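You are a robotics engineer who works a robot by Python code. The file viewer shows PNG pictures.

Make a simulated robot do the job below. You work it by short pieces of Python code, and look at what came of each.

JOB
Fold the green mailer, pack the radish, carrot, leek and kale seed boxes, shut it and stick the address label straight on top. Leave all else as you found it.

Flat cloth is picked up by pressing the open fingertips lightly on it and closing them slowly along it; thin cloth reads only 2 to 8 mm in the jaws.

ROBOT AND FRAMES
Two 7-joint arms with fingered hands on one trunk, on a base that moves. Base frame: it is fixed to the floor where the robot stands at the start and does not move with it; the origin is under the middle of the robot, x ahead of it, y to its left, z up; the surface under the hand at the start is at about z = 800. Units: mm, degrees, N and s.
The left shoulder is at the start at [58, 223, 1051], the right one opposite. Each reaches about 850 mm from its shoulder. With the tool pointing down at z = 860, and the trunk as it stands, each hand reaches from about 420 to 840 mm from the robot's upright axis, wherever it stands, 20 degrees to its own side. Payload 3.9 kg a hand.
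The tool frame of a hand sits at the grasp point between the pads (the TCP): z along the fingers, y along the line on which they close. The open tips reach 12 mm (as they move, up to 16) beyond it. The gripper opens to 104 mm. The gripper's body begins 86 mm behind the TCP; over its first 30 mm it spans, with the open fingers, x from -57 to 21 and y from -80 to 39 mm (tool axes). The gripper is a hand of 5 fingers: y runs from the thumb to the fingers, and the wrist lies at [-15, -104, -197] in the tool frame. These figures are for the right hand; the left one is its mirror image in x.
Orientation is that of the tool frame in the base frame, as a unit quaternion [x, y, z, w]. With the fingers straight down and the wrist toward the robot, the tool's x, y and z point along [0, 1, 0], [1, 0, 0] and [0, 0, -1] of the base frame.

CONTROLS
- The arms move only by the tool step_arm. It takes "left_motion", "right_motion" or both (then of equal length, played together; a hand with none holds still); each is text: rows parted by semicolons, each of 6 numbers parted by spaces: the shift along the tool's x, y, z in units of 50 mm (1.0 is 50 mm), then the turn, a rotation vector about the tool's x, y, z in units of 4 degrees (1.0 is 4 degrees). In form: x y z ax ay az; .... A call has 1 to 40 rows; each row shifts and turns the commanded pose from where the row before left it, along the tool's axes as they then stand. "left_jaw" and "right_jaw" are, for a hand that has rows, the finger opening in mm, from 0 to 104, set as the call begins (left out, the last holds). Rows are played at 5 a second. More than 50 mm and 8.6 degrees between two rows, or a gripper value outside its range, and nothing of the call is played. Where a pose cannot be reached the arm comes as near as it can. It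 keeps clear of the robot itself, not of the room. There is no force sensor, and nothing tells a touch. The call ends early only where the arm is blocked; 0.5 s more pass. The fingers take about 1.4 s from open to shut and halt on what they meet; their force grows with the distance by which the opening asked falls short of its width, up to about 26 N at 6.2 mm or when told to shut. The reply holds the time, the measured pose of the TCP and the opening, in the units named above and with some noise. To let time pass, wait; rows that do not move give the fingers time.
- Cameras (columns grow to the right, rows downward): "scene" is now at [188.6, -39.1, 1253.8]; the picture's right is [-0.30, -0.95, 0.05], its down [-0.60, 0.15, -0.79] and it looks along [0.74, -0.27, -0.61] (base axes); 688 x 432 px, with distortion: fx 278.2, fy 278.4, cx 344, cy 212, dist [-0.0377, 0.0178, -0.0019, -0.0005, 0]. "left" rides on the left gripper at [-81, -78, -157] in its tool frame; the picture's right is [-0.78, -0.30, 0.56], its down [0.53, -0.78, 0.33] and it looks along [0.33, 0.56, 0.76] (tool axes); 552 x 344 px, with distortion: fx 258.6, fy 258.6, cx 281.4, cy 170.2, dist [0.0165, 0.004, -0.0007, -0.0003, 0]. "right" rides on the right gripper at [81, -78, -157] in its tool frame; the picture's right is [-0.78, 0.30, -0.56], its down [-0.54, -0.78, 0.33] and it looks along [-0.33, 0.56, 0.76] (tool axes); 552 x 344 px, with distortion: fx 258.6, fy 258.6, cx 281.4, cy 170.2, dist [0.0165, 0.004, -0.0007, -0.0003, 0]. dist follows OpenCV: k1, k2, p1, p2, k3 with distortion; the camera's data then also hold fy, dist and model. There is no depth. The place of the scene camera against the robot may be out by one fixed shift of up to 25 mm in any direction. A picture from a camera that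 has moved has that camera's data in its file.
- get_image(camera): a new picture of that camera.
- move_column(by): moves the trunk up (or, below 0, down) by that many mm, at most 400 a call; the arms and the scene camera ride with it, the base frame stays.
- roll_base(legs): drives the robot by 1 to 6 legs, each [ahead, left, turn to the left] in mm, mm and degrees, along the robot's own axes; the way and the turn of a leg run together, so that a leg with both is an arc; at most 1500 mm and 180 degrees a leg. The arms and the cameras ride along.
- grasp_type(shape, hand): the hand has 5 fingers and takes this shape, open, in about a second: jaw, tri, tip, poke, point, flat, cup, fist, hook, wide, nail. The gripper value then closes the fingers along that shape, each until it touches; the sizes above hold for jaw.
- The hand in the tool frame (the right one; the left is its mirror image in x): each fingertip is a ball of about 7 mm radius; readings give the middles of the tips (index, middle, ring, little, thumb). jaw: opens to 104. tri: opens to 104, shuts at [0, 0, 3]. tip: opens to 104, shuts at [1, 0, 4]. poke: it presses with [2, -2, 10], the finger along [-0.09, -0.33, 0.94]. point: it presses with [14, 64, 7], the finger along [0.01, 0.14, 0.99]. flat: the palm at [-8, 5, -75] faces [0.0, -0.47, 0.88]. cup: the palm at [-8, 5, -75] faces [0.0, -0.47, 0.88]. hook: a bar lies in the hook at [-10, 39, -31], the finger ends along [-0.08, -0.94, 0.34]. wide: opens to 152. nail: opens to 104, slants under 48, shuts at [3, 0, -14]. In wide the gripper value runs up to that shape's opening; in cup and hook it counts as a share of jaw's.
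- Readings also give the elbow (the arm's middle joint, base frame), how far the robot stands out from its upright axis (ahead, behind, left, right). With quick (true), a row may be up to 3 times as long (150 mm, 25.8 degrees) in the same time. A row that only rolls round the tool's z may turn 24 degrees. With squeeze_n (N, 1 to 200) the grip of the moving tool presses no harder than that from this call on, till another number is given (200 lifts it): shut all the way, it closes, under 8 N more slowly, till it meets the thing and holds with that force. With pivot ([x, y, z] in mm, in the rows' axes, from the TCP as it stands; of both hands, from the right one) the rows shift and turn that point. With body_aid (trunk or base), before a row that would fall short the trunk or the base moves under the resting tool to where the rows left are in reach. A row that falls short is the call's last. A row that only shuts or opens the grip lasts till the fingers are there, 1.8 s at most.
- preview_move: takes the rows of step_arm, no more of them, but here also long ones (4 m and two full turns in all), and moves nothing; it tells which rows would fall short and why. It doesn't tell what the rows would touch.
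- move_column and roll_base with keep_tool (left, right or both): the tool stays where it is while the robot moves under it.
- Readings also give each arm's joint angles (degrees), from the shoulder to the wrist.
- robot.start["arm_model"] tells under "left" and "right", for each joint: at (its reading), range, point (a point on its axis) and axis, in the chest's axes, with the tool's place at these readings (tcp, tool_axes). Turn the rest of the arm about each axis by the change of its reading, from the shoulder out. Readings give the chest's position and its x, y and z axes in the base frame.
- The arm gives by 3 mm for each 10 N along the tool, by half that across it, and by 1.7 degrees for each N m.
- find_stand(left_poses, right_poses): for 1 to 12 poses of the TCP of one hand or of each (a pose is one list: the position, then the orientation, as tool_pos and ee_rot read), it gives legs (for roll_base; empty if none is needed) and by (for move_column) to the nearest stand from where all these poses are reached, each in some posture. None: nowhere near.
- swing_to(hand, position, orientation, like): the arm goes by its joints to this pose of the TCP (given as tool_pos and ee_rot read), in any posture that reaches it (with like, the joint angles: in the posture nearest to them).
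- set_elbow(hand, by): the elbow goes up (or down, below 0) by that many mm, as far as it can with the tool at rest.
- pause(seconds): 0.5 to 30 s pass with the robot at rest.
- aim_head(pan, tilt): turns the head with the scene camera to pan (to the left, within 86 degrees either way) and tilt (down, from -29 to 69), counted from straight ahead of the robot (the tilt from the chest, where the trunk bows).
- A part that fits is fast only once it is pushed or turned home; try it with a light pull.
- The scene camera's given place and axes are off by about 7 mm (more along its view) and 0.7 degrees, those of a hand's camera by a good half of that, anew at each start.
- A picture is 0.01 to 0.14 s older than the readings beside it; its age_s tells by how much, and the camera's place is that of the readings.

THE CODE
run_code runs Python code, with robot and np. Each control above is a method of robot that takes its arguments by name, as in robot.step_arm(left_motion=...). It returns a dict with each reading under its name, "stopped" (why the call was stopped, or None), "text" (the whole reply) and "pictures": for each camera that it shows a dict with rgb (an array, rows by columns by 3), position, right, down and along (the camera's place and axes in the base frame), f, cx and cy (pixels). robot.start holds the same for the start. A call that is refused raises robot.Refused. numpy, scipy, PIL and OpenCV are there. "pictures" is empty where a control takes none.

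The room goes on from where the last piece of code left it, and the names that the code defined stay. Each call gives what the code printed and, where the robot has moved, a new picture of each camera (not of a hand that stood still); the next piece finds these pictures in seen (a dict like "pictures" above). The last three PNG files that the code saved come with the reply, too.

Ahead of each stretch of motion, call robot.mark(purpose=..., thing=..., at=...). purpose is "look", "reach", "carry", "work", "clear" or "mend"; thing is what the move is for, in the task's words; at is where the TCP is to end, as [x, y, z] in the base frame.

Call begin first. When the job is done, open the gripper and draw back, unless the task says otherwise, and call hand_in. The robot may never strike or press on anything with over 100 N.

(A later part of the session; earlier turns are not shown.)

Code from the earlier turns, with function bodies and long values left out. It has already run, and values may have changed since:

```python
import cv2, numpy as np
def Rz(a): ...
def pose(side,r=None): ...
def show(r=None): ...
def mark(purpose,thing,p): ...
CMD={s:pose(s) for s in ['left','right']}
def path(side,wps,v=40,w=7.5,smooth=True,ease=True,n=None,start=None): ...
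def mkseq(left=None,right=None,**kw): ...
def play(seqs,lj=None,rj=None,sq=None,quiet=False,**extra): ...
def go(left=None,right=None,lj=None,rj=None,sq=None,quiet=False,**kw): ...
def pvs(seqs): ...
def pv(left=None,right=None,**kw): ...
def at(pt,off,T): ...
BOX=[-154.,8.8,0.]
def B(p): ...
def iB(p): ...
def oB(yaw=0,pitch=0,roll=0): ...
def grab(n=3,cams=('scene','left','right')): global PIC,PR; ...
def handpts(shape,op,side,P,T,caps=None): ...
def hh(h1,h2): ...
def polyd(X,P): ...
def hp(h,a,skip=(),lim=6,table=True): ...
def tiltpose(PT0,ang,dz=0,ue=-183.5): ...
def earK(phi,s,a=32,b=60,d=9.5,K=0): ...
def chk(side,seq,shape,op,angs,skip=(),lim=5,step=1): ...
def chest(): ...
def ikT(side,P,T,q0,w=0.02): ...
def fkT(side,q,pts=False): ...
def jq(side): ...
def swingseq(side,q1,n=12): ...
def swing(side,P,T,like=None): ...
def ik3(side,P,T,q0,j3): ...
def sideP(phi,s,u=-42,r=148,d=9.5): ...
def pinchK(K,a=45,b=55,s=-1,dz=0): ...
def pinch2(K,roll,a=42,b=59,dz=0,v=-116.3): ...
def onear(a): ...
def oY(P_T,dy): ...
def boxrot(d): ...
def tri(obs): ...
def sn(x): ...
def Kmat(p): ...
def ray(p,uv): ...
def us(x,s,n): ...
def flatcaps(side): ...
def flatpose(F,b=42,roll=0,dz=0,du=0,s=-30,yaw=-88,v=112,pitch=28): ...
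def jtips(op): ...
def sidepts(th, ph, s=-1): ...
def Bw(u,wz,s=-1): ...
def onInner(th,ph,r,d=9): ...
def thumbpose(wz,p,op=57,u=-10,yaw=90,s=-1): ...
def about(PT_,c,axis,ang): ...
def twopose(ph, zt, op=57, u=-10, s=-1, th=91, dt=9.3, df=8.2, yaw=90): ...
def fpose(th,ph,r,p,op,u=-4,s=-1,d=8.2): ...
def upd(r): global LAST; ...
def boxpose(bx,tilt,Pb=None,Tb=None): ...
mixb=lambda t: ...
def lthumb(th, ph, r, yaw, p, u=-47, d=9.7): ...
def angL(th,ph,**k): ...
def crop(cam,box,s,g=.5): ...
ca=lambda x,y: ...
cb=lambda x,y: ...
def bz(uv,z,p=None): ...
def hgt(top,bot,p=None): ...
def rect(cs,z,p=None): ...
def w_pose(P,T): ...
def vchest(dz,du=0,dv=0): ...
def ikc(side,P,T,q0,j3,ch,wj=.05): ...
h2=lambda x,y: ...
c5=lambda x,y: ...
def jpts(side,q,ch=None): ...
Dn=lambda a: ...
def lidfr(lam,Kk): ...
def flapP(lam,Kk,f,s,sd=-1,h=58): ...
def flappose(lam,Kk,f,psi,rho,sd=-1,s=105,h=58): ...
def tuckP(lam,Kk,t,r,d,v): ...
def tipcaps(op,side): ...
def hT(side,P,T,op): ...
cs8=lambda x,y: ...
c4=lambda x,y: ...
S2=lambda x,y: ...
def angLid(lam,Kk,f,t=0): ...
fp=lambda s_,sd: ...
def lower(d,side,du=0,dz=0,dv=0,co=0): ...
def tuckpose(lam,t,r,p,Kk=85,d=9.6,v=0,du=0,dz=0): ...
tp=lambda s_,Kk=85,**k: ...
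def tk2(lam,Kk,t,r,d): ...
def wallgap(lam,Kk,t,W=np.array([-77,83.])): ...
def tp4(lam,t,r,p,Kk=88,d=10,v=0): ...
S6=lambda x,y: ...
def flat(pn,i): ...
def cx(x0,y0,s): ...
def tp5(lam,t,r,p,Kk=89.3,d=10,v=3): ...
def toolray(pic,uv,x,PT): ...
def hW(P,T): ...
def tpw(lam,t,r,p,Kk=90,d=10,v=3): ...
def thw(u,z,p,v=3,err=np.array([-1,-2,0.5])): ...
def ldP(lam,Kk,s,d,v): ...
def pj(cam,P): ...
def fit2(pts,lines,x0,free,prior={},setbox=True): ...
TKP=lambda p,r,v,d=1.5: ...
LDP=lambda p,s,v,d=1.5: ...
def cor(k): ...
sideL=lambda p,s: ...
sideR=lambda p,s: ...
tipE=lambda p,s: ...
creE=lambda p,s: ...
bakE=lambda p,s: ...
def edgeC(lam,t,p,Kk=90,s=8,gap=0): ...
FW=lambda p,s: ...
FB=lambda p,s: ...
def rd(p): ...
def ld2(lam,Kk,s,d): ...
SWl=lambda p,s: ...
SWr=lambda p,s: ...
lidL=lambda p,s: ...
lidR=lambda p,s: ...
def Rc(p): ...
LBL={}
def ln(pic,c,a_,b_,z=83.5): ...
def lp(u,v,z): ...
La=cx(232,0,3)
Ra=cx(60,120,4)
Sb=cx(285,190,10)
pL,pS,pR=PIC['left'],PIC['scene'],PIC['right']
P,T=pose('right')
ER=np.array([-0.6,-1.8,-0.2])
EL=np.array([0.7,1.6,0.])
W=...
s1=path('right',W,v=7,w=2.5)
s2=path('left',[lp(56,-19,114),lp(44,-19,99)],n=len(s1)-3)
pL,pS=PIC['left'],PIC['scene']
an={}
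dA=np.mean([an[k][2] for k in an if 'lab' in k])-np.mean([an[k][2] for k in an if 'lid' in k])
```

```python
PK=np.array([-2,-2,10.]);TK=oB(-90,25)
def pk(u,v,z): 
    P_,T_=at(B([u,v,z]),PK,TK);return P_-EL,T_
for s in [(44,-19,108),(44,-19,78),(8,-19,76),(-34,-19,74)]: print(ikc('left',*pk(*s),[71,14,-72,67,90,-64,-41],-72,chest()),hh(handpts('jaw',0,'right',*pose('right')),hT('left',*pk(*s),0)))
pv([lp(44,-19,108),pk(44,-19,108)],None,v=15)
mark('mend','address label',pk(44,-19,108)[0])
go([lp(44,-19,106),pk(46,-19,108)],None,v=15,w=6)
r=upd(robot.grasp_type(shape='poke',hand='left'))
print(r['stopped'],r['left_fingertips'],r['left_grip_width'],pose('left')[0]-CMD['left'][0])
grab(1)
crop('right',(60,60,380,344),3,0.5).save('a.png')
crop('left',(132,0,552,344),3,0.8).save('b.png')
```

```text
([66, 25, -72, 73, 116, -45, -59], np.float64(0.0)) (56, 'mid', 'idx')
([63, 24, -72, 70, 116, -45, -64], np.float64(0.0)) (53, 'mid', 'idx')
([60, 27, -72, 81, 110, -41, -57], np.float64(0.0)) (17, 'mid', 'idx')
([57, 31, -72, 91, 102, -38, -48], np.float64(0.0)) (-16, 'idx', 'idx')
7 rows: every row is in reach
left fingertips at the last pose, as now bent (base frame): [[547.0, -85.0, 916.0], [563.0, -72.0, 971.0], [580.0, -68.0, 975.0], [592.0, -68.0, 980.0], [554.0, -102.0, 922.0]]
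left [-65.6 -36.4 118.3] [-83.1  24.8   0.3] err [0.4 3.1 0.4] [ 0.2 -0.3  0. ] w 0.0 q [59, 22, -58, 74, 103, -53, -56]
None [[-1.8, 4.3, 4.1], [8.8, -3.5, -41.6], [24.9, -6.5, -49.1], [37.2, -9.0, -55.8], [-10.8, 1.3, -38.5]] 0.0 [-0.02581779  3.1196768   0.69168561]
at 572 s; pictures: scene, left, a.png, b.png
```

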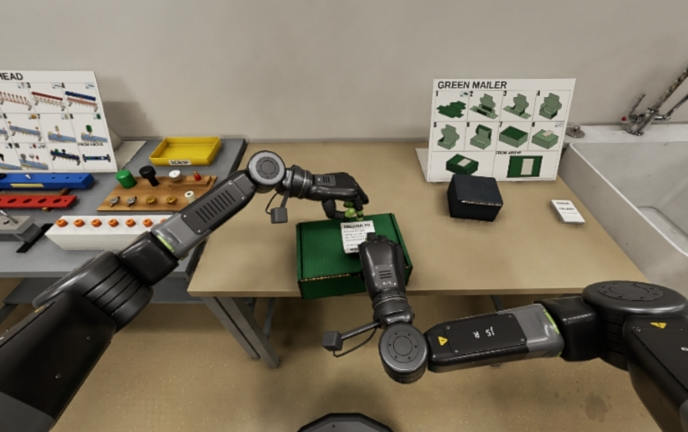

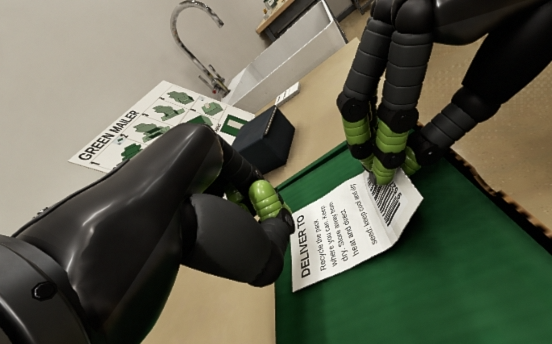

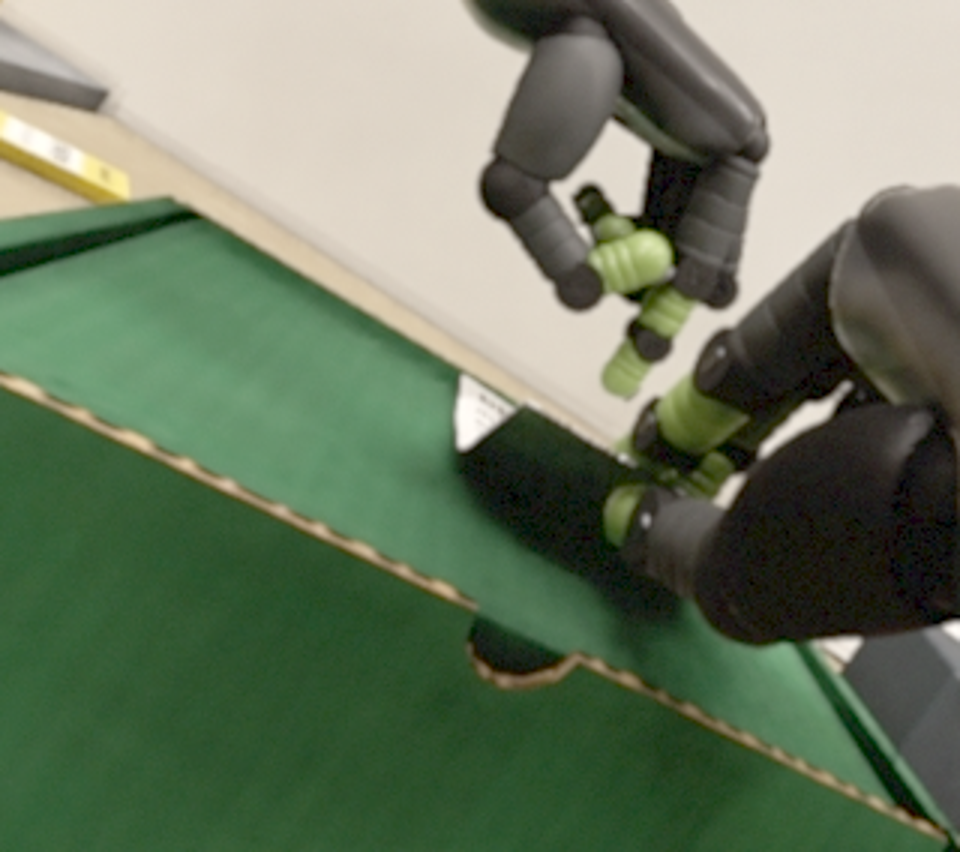

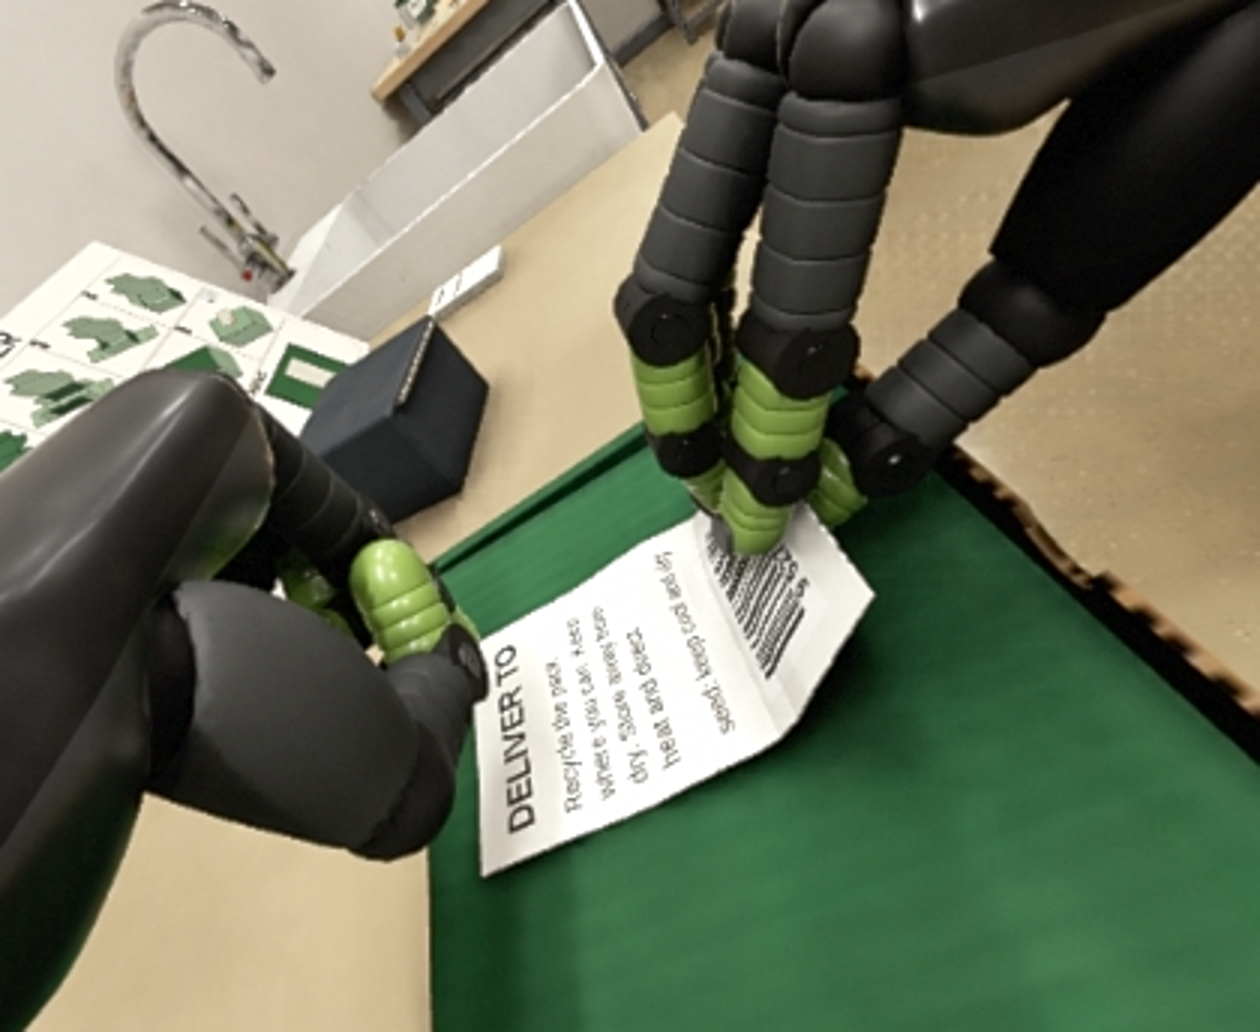

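```python
PK=np.array([-1.8,4.3,4.1]);EL=np.array([0.3,2.6,0.])
zs=lambda u:83.4-6.3*(79.5-u)/149.5+7
mark('work','address label',pk(44,-19,zs(44)-6)[0])
r=go([pk(44.5,-19,zs(44)+6),pk(44,-19,zs(44)-6)],None,v=7)
P,T=pose('left');print(r['left_fingertips'],iB(P+T@np.array(r['left_fingertips'][0])),zs(44))
grab(1)
crop('right',(60,60,380,344),3,0.5).save('a.png')
crop('left',(132,0,552,344),3,0.8).save('b.png')
```

```text
left [-66.8 -34.6  91.4] [-83.1  25.3   0.5] err [1.4 2.9 6.6] [-0.2 -0.5  0. ] w 0.0 q [56, 22, -58, 71, 104, -52, -60]
[[-2.3, -0.1, 2.6], [9.3, -4.1, -47.1], [24.7, -7.0, -55.3], [36.6, -9.4, -62.2], [-7.0, -3.5, -41.2]] [ 44.62880329 -14.18240258  88.98877918] 88.90401337792643
at 574 s; pictures: scene, left, a.png, b.png
```

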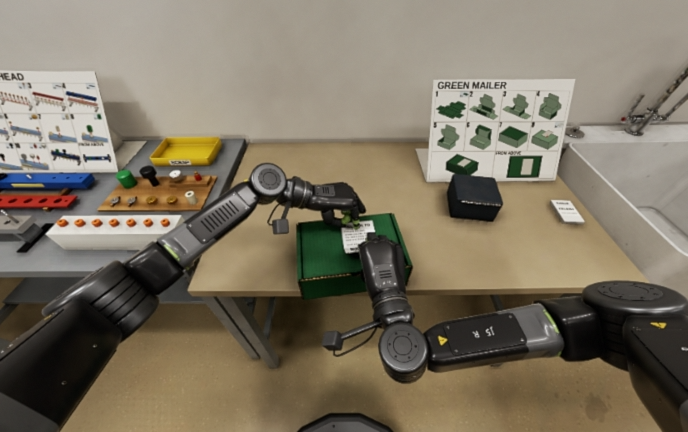

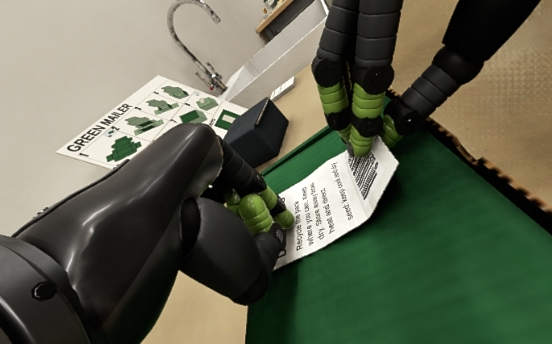

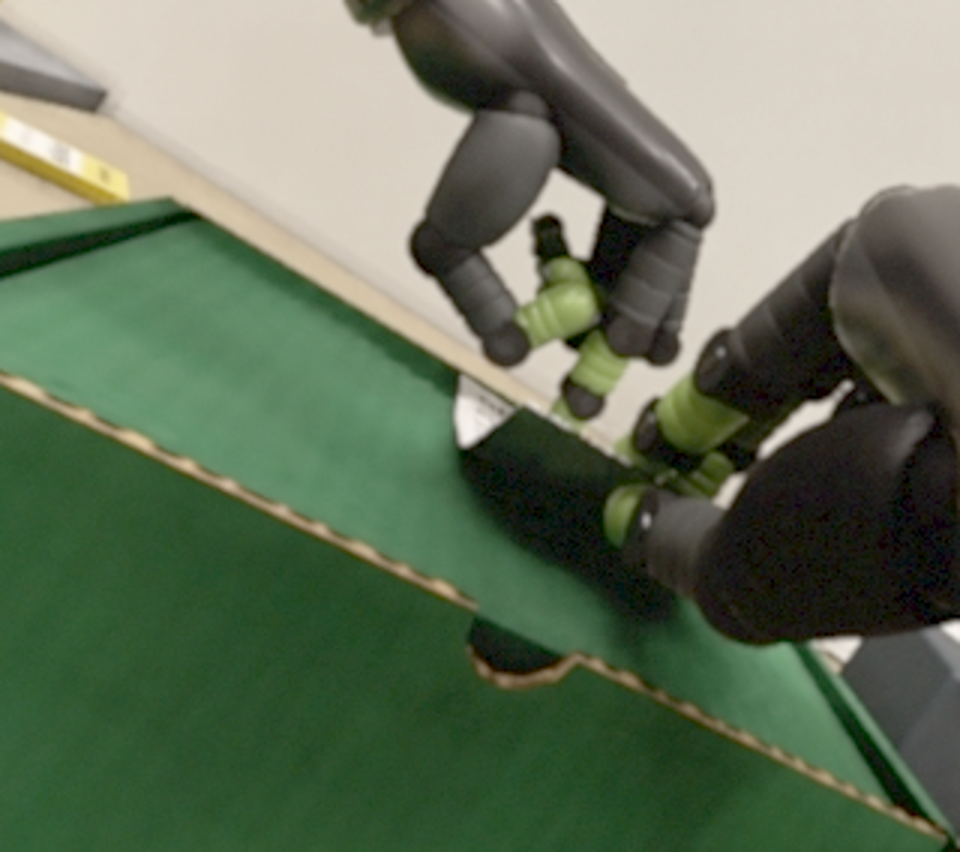

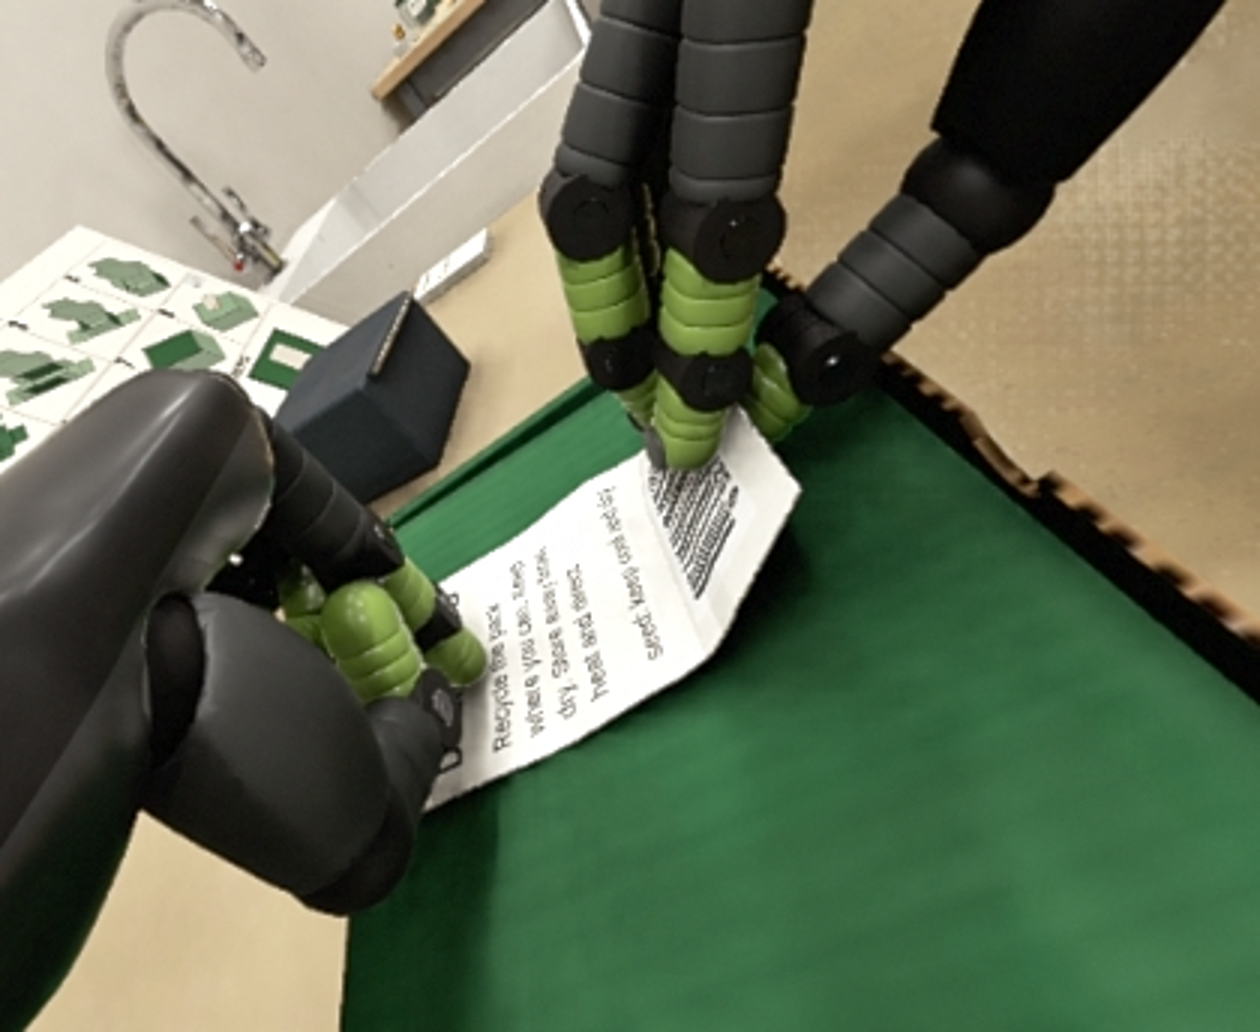

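```python
P0,T0=CMD['right'];ub=Rz(BOX[2])@np.array([-1.,0,0])
mark('clear','address label',P0+ub*24+[0,0,4])
play({'right':[(P0+[0,0,1],T0)]},rj=16,sq=200,quiet=True)
r=go(None,[(P0+ub*24+[0,0,4],T0)],v=5)
P,T=pose('left');print(r['right_fingertips'],r['left_fingertips'][0],iB(P+T@np.array(r['left_fingertips'][0])),P-CMD['left'][0])
grab(1)
crop('right',(60,60,380,344),3,0.5).save('a.png')
crop('left',(132,0,552,344),3,0.8).save('b.png')
crop('scene',(285,190,425,305),10,0.7).save('c.png')
```

```text
right [-173.3  -53.4  112.4] [ 7.8 52.3 -0.4] err [-2.4 -1.9  0.4] [-0.2 -0.4  0.3] w 16.4 q [54, 34, -105, 124, -46, -91, 99]
[[5.8, 14.6, 3.7], [-10.8, 15.4, 4.1], [-26.6, 14.5, 0.4], [-42.9, 17.2, -11.6], [-0.1, -17.7, 3.2]] [-1.9, 1.0, 2.6] [ 43.97246487 -16.09051045  89.56797898] [0.44940908 1.90771847 6.69738322]
at 578 s; pictures: scene, right, a.png, b.png, c.png
```

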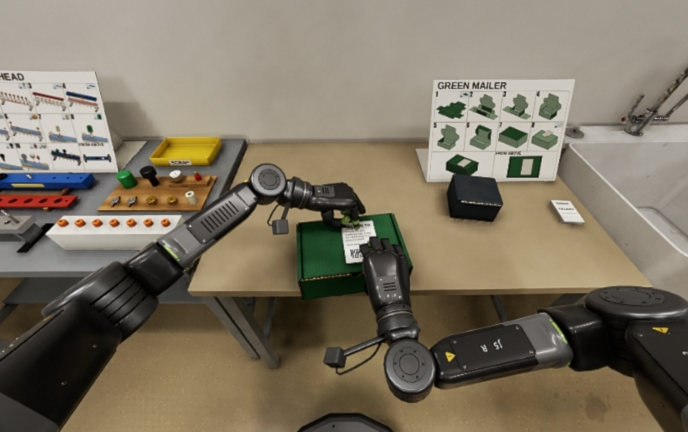

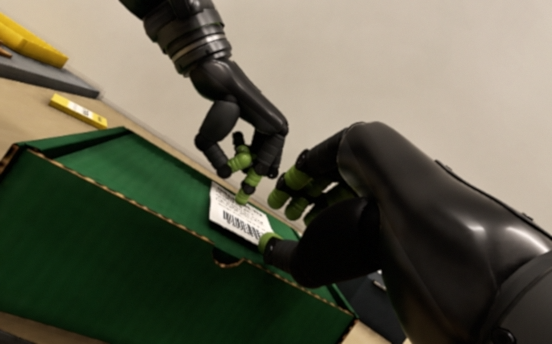

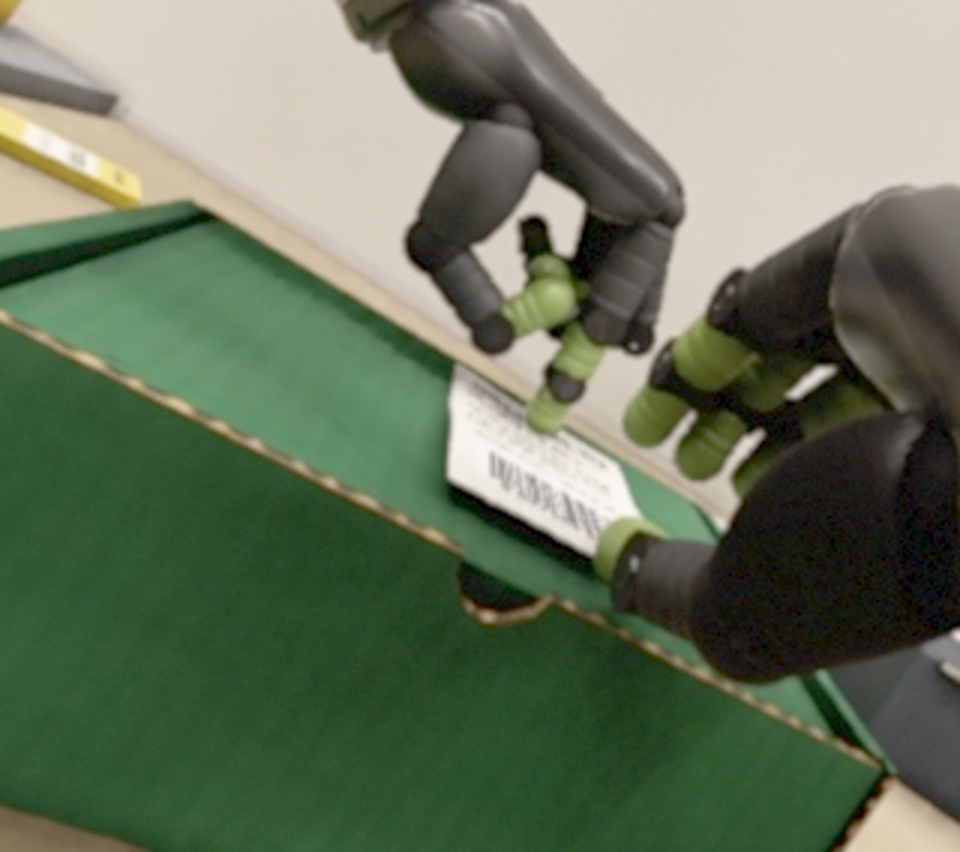

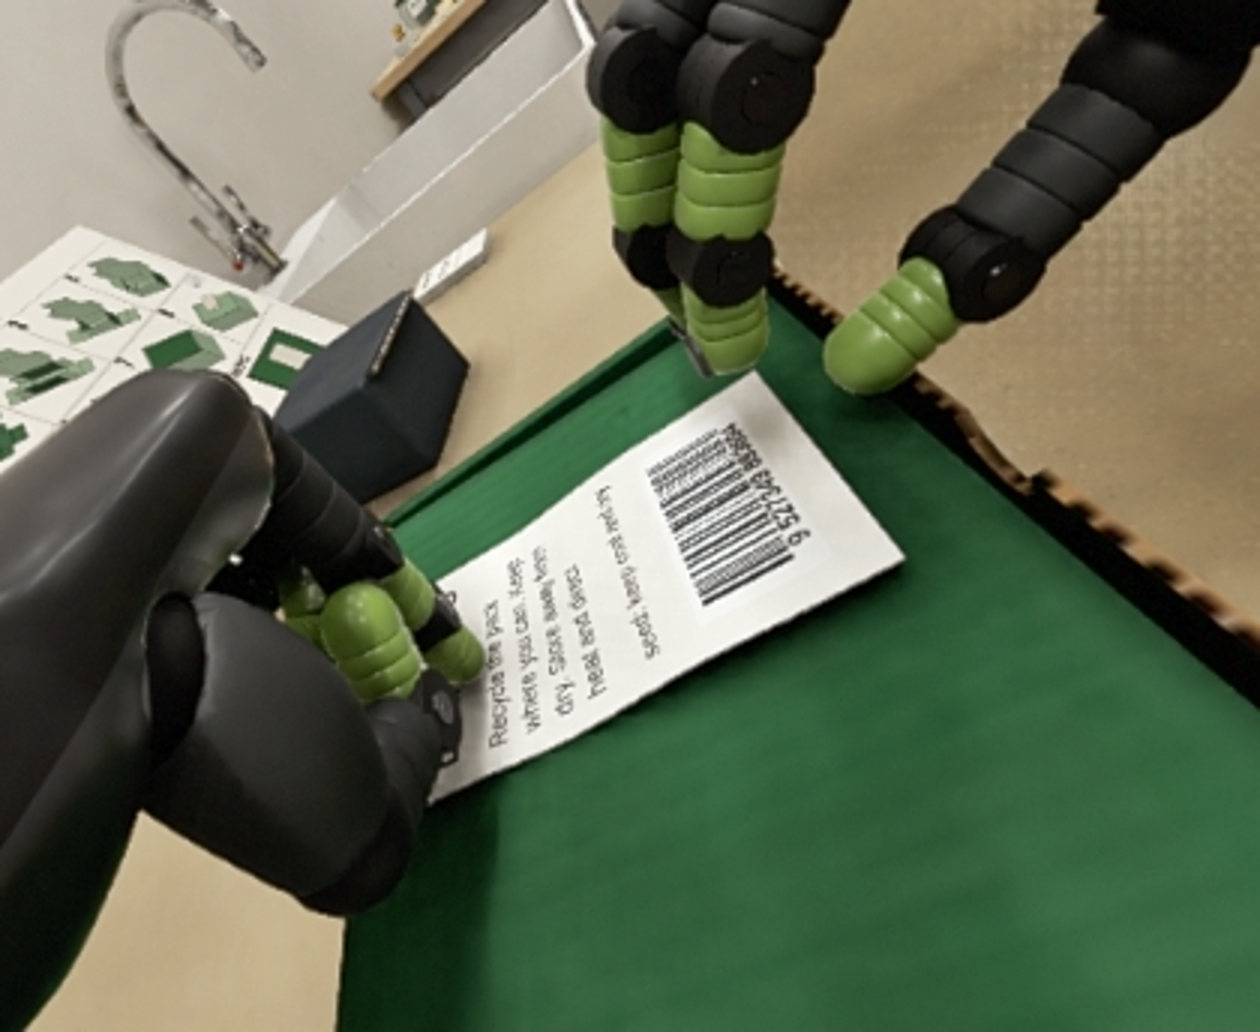

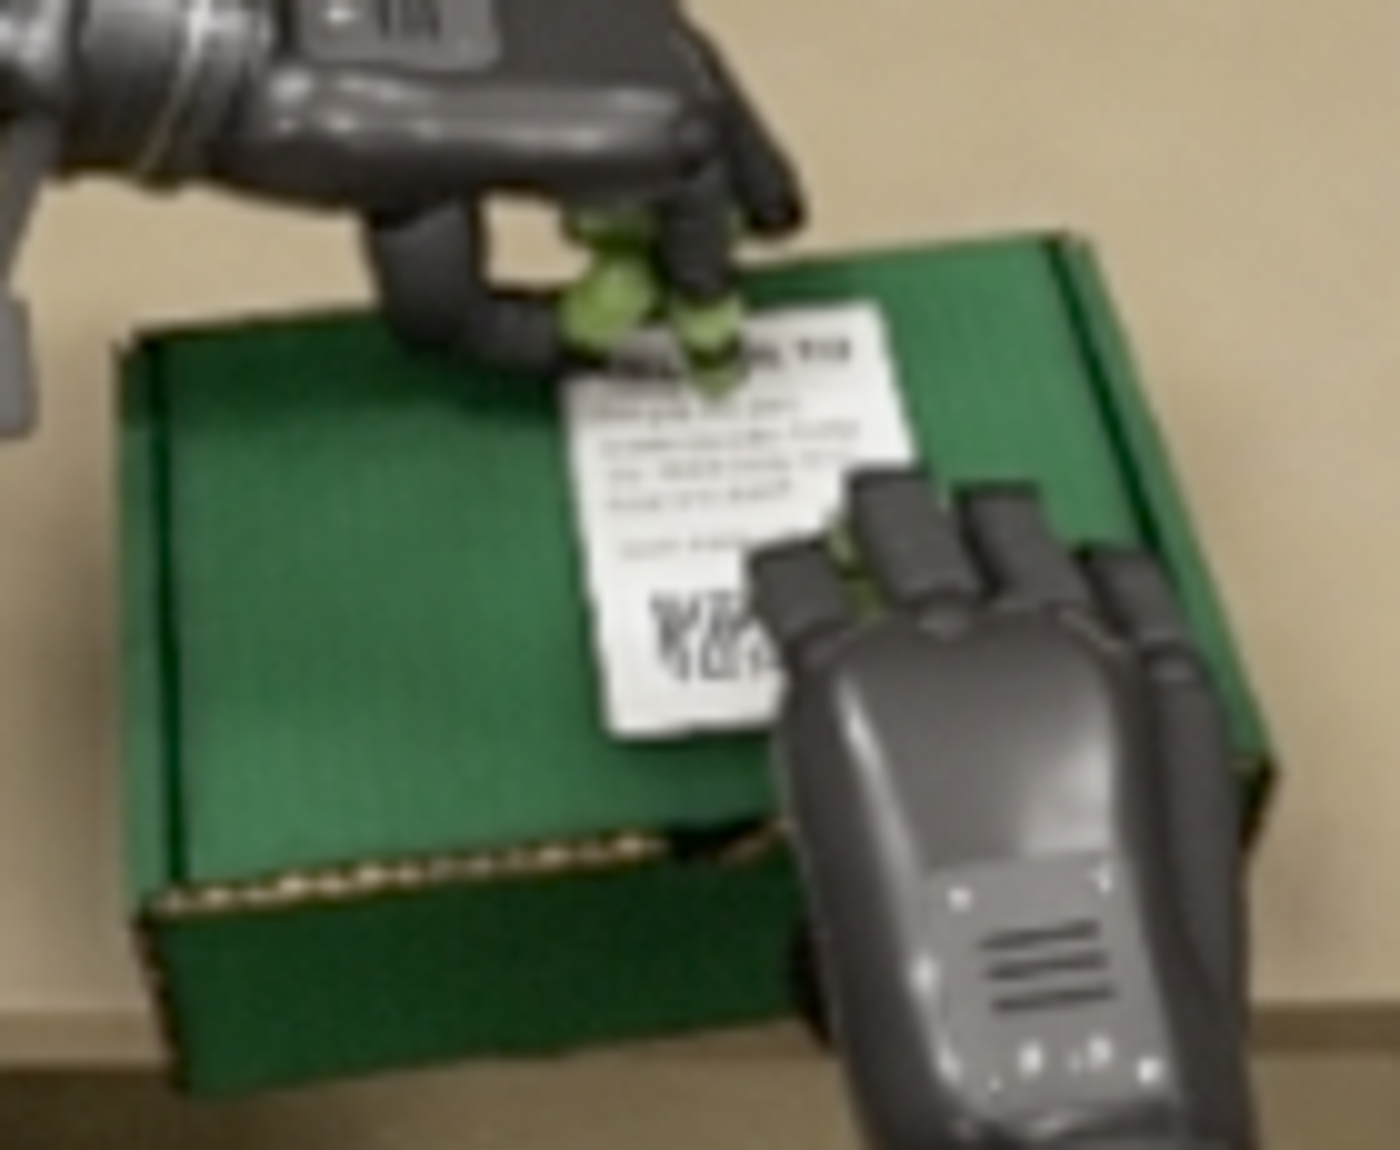

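```python
grab(3)
show()
crop('scene',(285,190,425,305),8,1.0).save('a.png')
crop('left',(132,0,552,344),3,1.0).save('b.png')
crop('right',(60,60,380,344),3,1.0).save('c.png')
print(BOX, CMD)
```

```text
left [-67.7 -35.6  91.5] [-83.2  25.4   0.4] poke 0.0 q [56, 22, -58, 71, 104, -52, -60] elb [-321.  324.  218.]
right [-173.3  -53.4  112.4] [ 7.8 52.3 -0.4] wide 16.4 q [54, 34, -105, 124, -46, -91, 99] elb [-361. -393.  211.]
[np.float64(-114.96316659018137), np.float64(-27.270992869923216), np.float64(7.014072305506509)] {'left': (array([-68.17325543, -37.54829415,  84.80261678]), array([[ 0.99251619,  0.11067207,  0.05160723],
       [ 0.12211312, -0.89952515, -0.41945547],
       [ 0.        ,  0.42261826, -0.90630779]])), 'right': (array([-170.89922741,  -51.57010831,  112.        ]), array([[-0.1255769 ,  0.61078783,  0.78177277],
       [ 0.99208389,  0.07731286,  0.09895595],
       [ 0.        ,  0.78801075, -0.61566148]]))}
at 578 s; pictures: a.png, b.png, c.png
```

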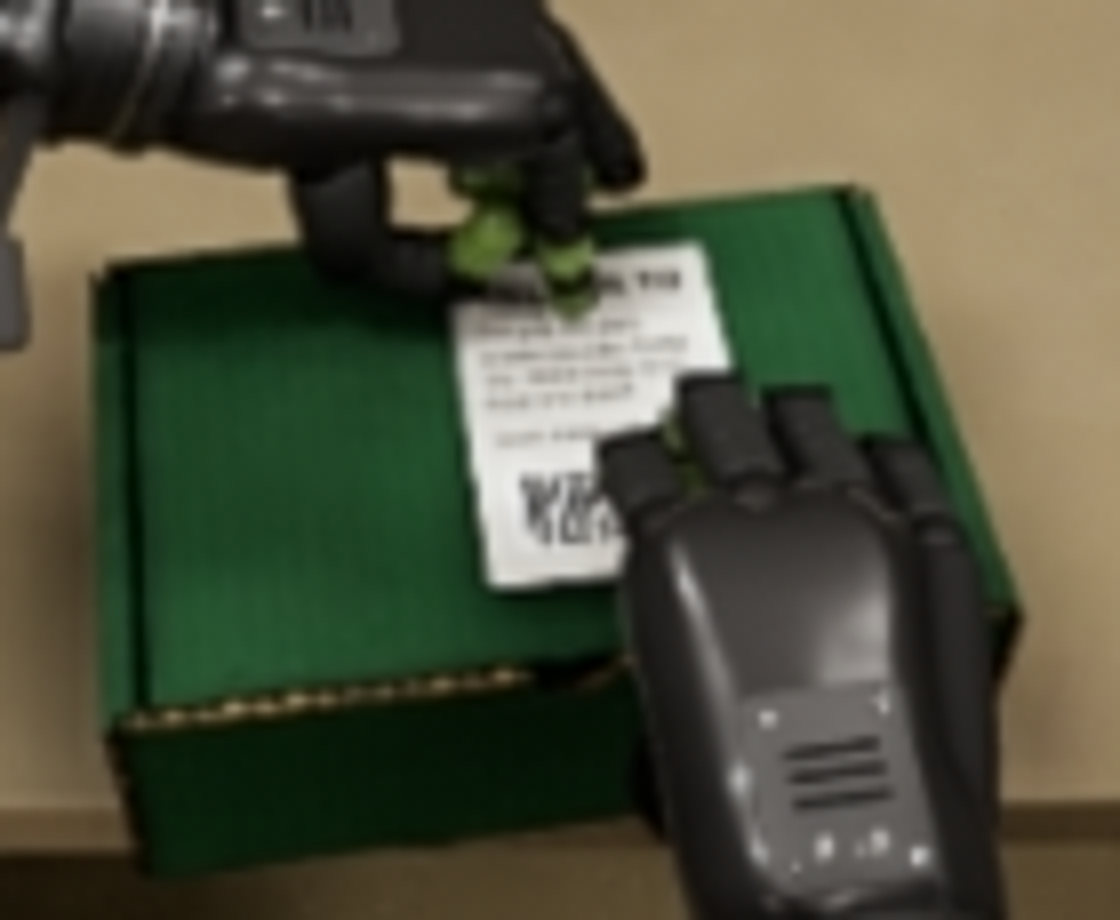

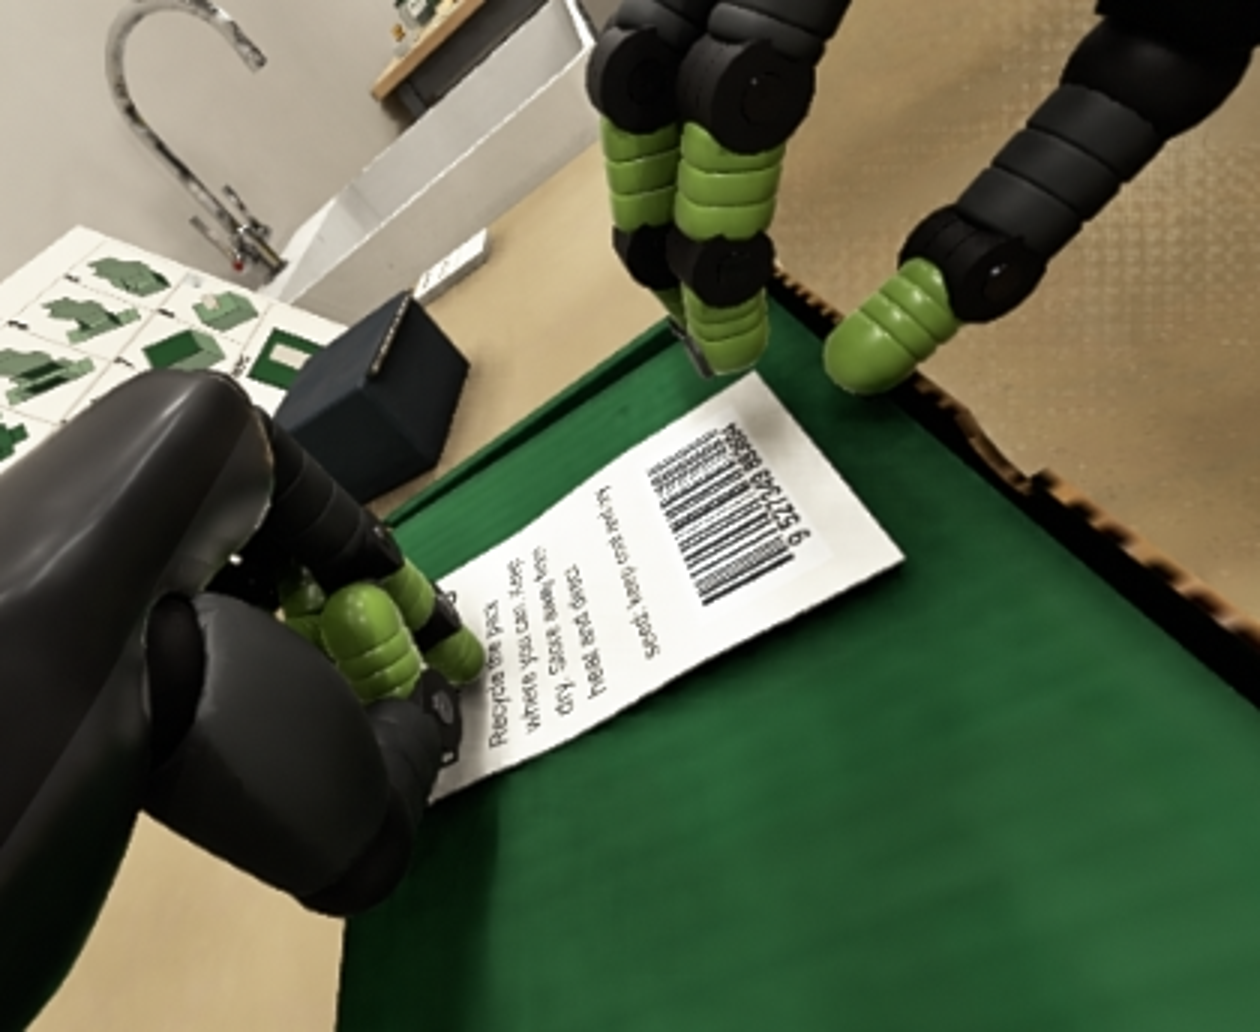

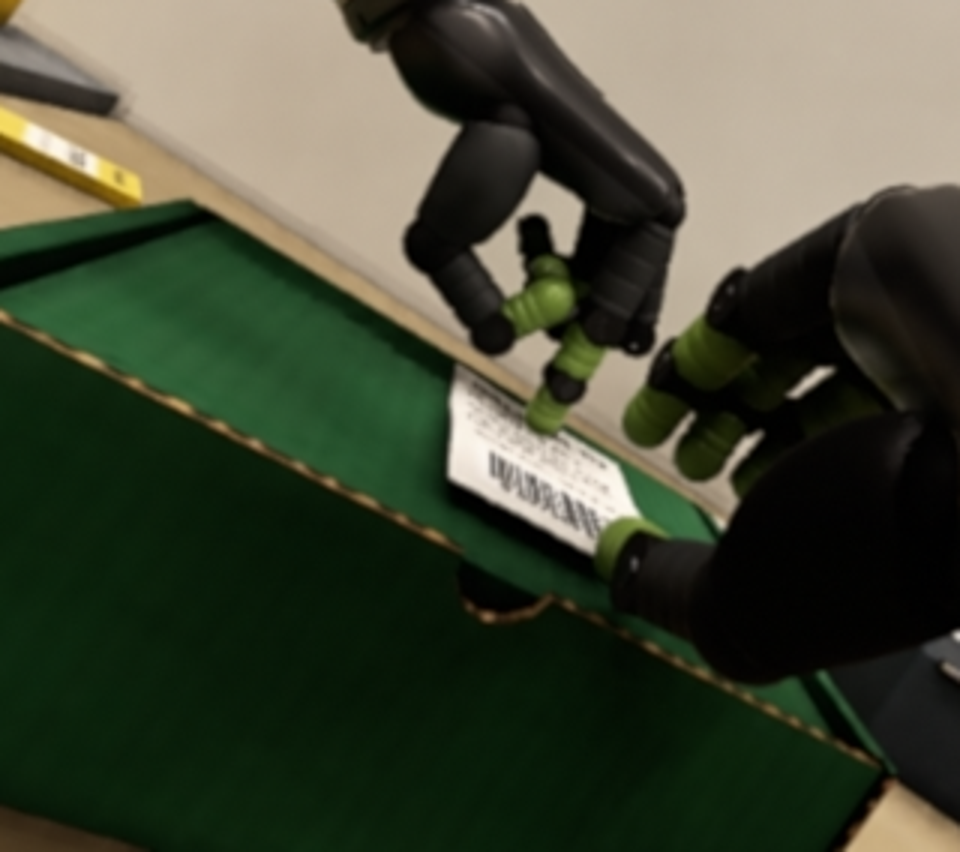

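```python
TRp=oB(0,52)
Rw=[(B([-92,-12,117]),TRp),(B([-112,0,100]),TRp),(B([-112,10,52]),TRp)]
Lw=[pk(44,-19,zs(44)+6),pk(25,-19,zs(25)+16),pk(6,-19,zs(6)+10),pk(6,-19,zs(6)-6)]
sq_=mkseq(Lw,Rw,v=14)
pvs(sq_)
for (Pl,Tl),(Pr,Tr) in zip(sq_['left'],sq_['right']):
    h=handpts('jaw',24,'right',Pr,Tr);X=(h[1]-[BOX[0],BOX[1],0])@Rz(BOX[2])
    d=np.linalg.norm(np.maximum(np.abs(X-[0,0,41.5])-[78,120,41.5],0),axis=1)-h[2]
    hl=handpts('jaw',0,'left',Pl,Tl)
    print(iB(Pl+Tl@PK+EL).round(0),iB(Pr).round(0),round(d.min()),h[0][d.argmin()],round((h[1][:,2]-h[2]).min()),hh(hl,h))
pvs({'right':path('right',[(B([-60,10,52]),TRp)],start=Rw[-1])}) if False else None
pv(None,Rw+[(B([-55,10,52]),TRp)])
```

```text
10 rows: every row is in reach
left fingertips at the last pose, as now bent (base frame): [[510.0, -88.0, 880.0], [525.0, -65.0, 924.0], [542.0, -62.0, 930.0], [555.0, -59.0, 935.0], [510.0, -65.0, 919.0]]
right fingertips at the last pose, as now bent (base frame): [[412.0, -39.0, 862.0], [409.0, -55.0, 862.0], [402.0, -70.0, 865.0], [391.0, -85.0, 874.0], [391.0, -41.0, 837.0]]
[ 44. -19.  87.] [-64. -17. 114.] 6 thT 89 (73, 'idx', 'midT')
[ 44. -19.  94.] [-75. -15. 116.] 10 thT 91 (84, 'idx', 'midT')
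[ 39. -19. 100.] [-88. -13. 117.] 18 thT 92 (93, 'idx', 'midT')
[ 32. -19. 103.] [-100.   -9.  114.] 27 thT 90 (98, 'idx', 'midT')
[ 24. -19. 104.] [-109.   -3.  107.] 33 midT 82 (100, 'idx', 'midT')
[ 15. -19. 103.] [-112.    2.   95.] 24 idxT 70 (95, 'idxT', 'midT')
[  8. -19. 100.] [-112.    5.   82.] 16 idxT 57 (88, 'idxT', 'midT')
[  6. -19.  92.] [-112.    8.   69.] 12 idxT 44 (87, 'idxT', 'midT')
[  6. -19.  85.] [-112.    9.   58.] 12 idxT 33 (88, 'idxT', 'midT')
[  6. -19.  81.] [-112.   10.   52.] 12 idxT 27 (88, 'idxT', 'mid')
6 rows: every row is in reach
right fingertips at the last pose, as now bent (base frame): [[468.0, -49.0, 862.0], [464.0, -66.0, 862.0], [458.0, -81.0, 864.0], [447.0, -95.0, 873.0], [446.0, -52.0, 837.0]]
at 578 s; pictures: scene
```

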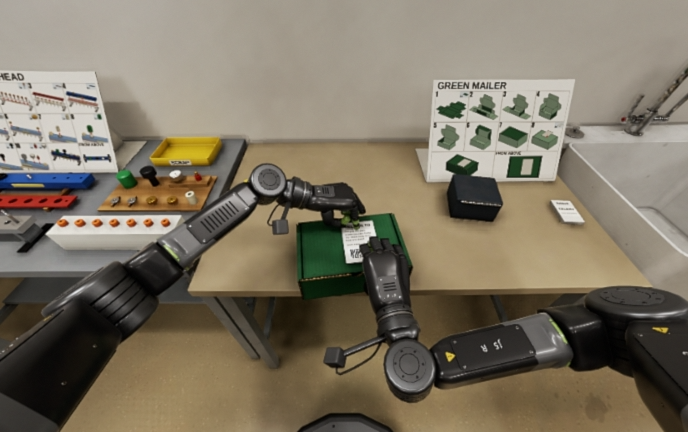

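```python
mark('work','address label: press its middle onto the lid',Lw[-1][0])
Lw=[pk(44,-19,zs(44)+7),pk(25,-19,zs(25)+17),pk(6,-19,zs(6)+12),pk(6,-19,zs(6)-6)]
sq_=mkseq(Lw,Rw,v=13)
sq_['left']=sq_['left']+[sq_['left'][-1]]*2
play(sq_)
grab(3)
crop('scene',(285,190,425,305),8,1.0).save('a.png')
crop('left',(132,0,552,344),3,1.0).save('b.png')
crop('right',(60,0,380,284),3,0.8).save('c.png')
```

```text
left [-107.6  -40.3   89.4] [-83.   25.3   0.5] err [-1.7  1.9  6.2] [-0.2 -0.4  0.2] w 0.0 q [53, 26, -60, 83, 100, -48, -54]
right [-229.3  -34.1   52.3] [ 7.8 52.3 -0.4] err [-2.  -3.1  0.3] [-0.2 -0.4  0.5] w 16.4 q [45, 28, -111, 118, -56, -97, 102]
at 581 s; pictures: scene, right, left, a.png, b.png, c.png
```

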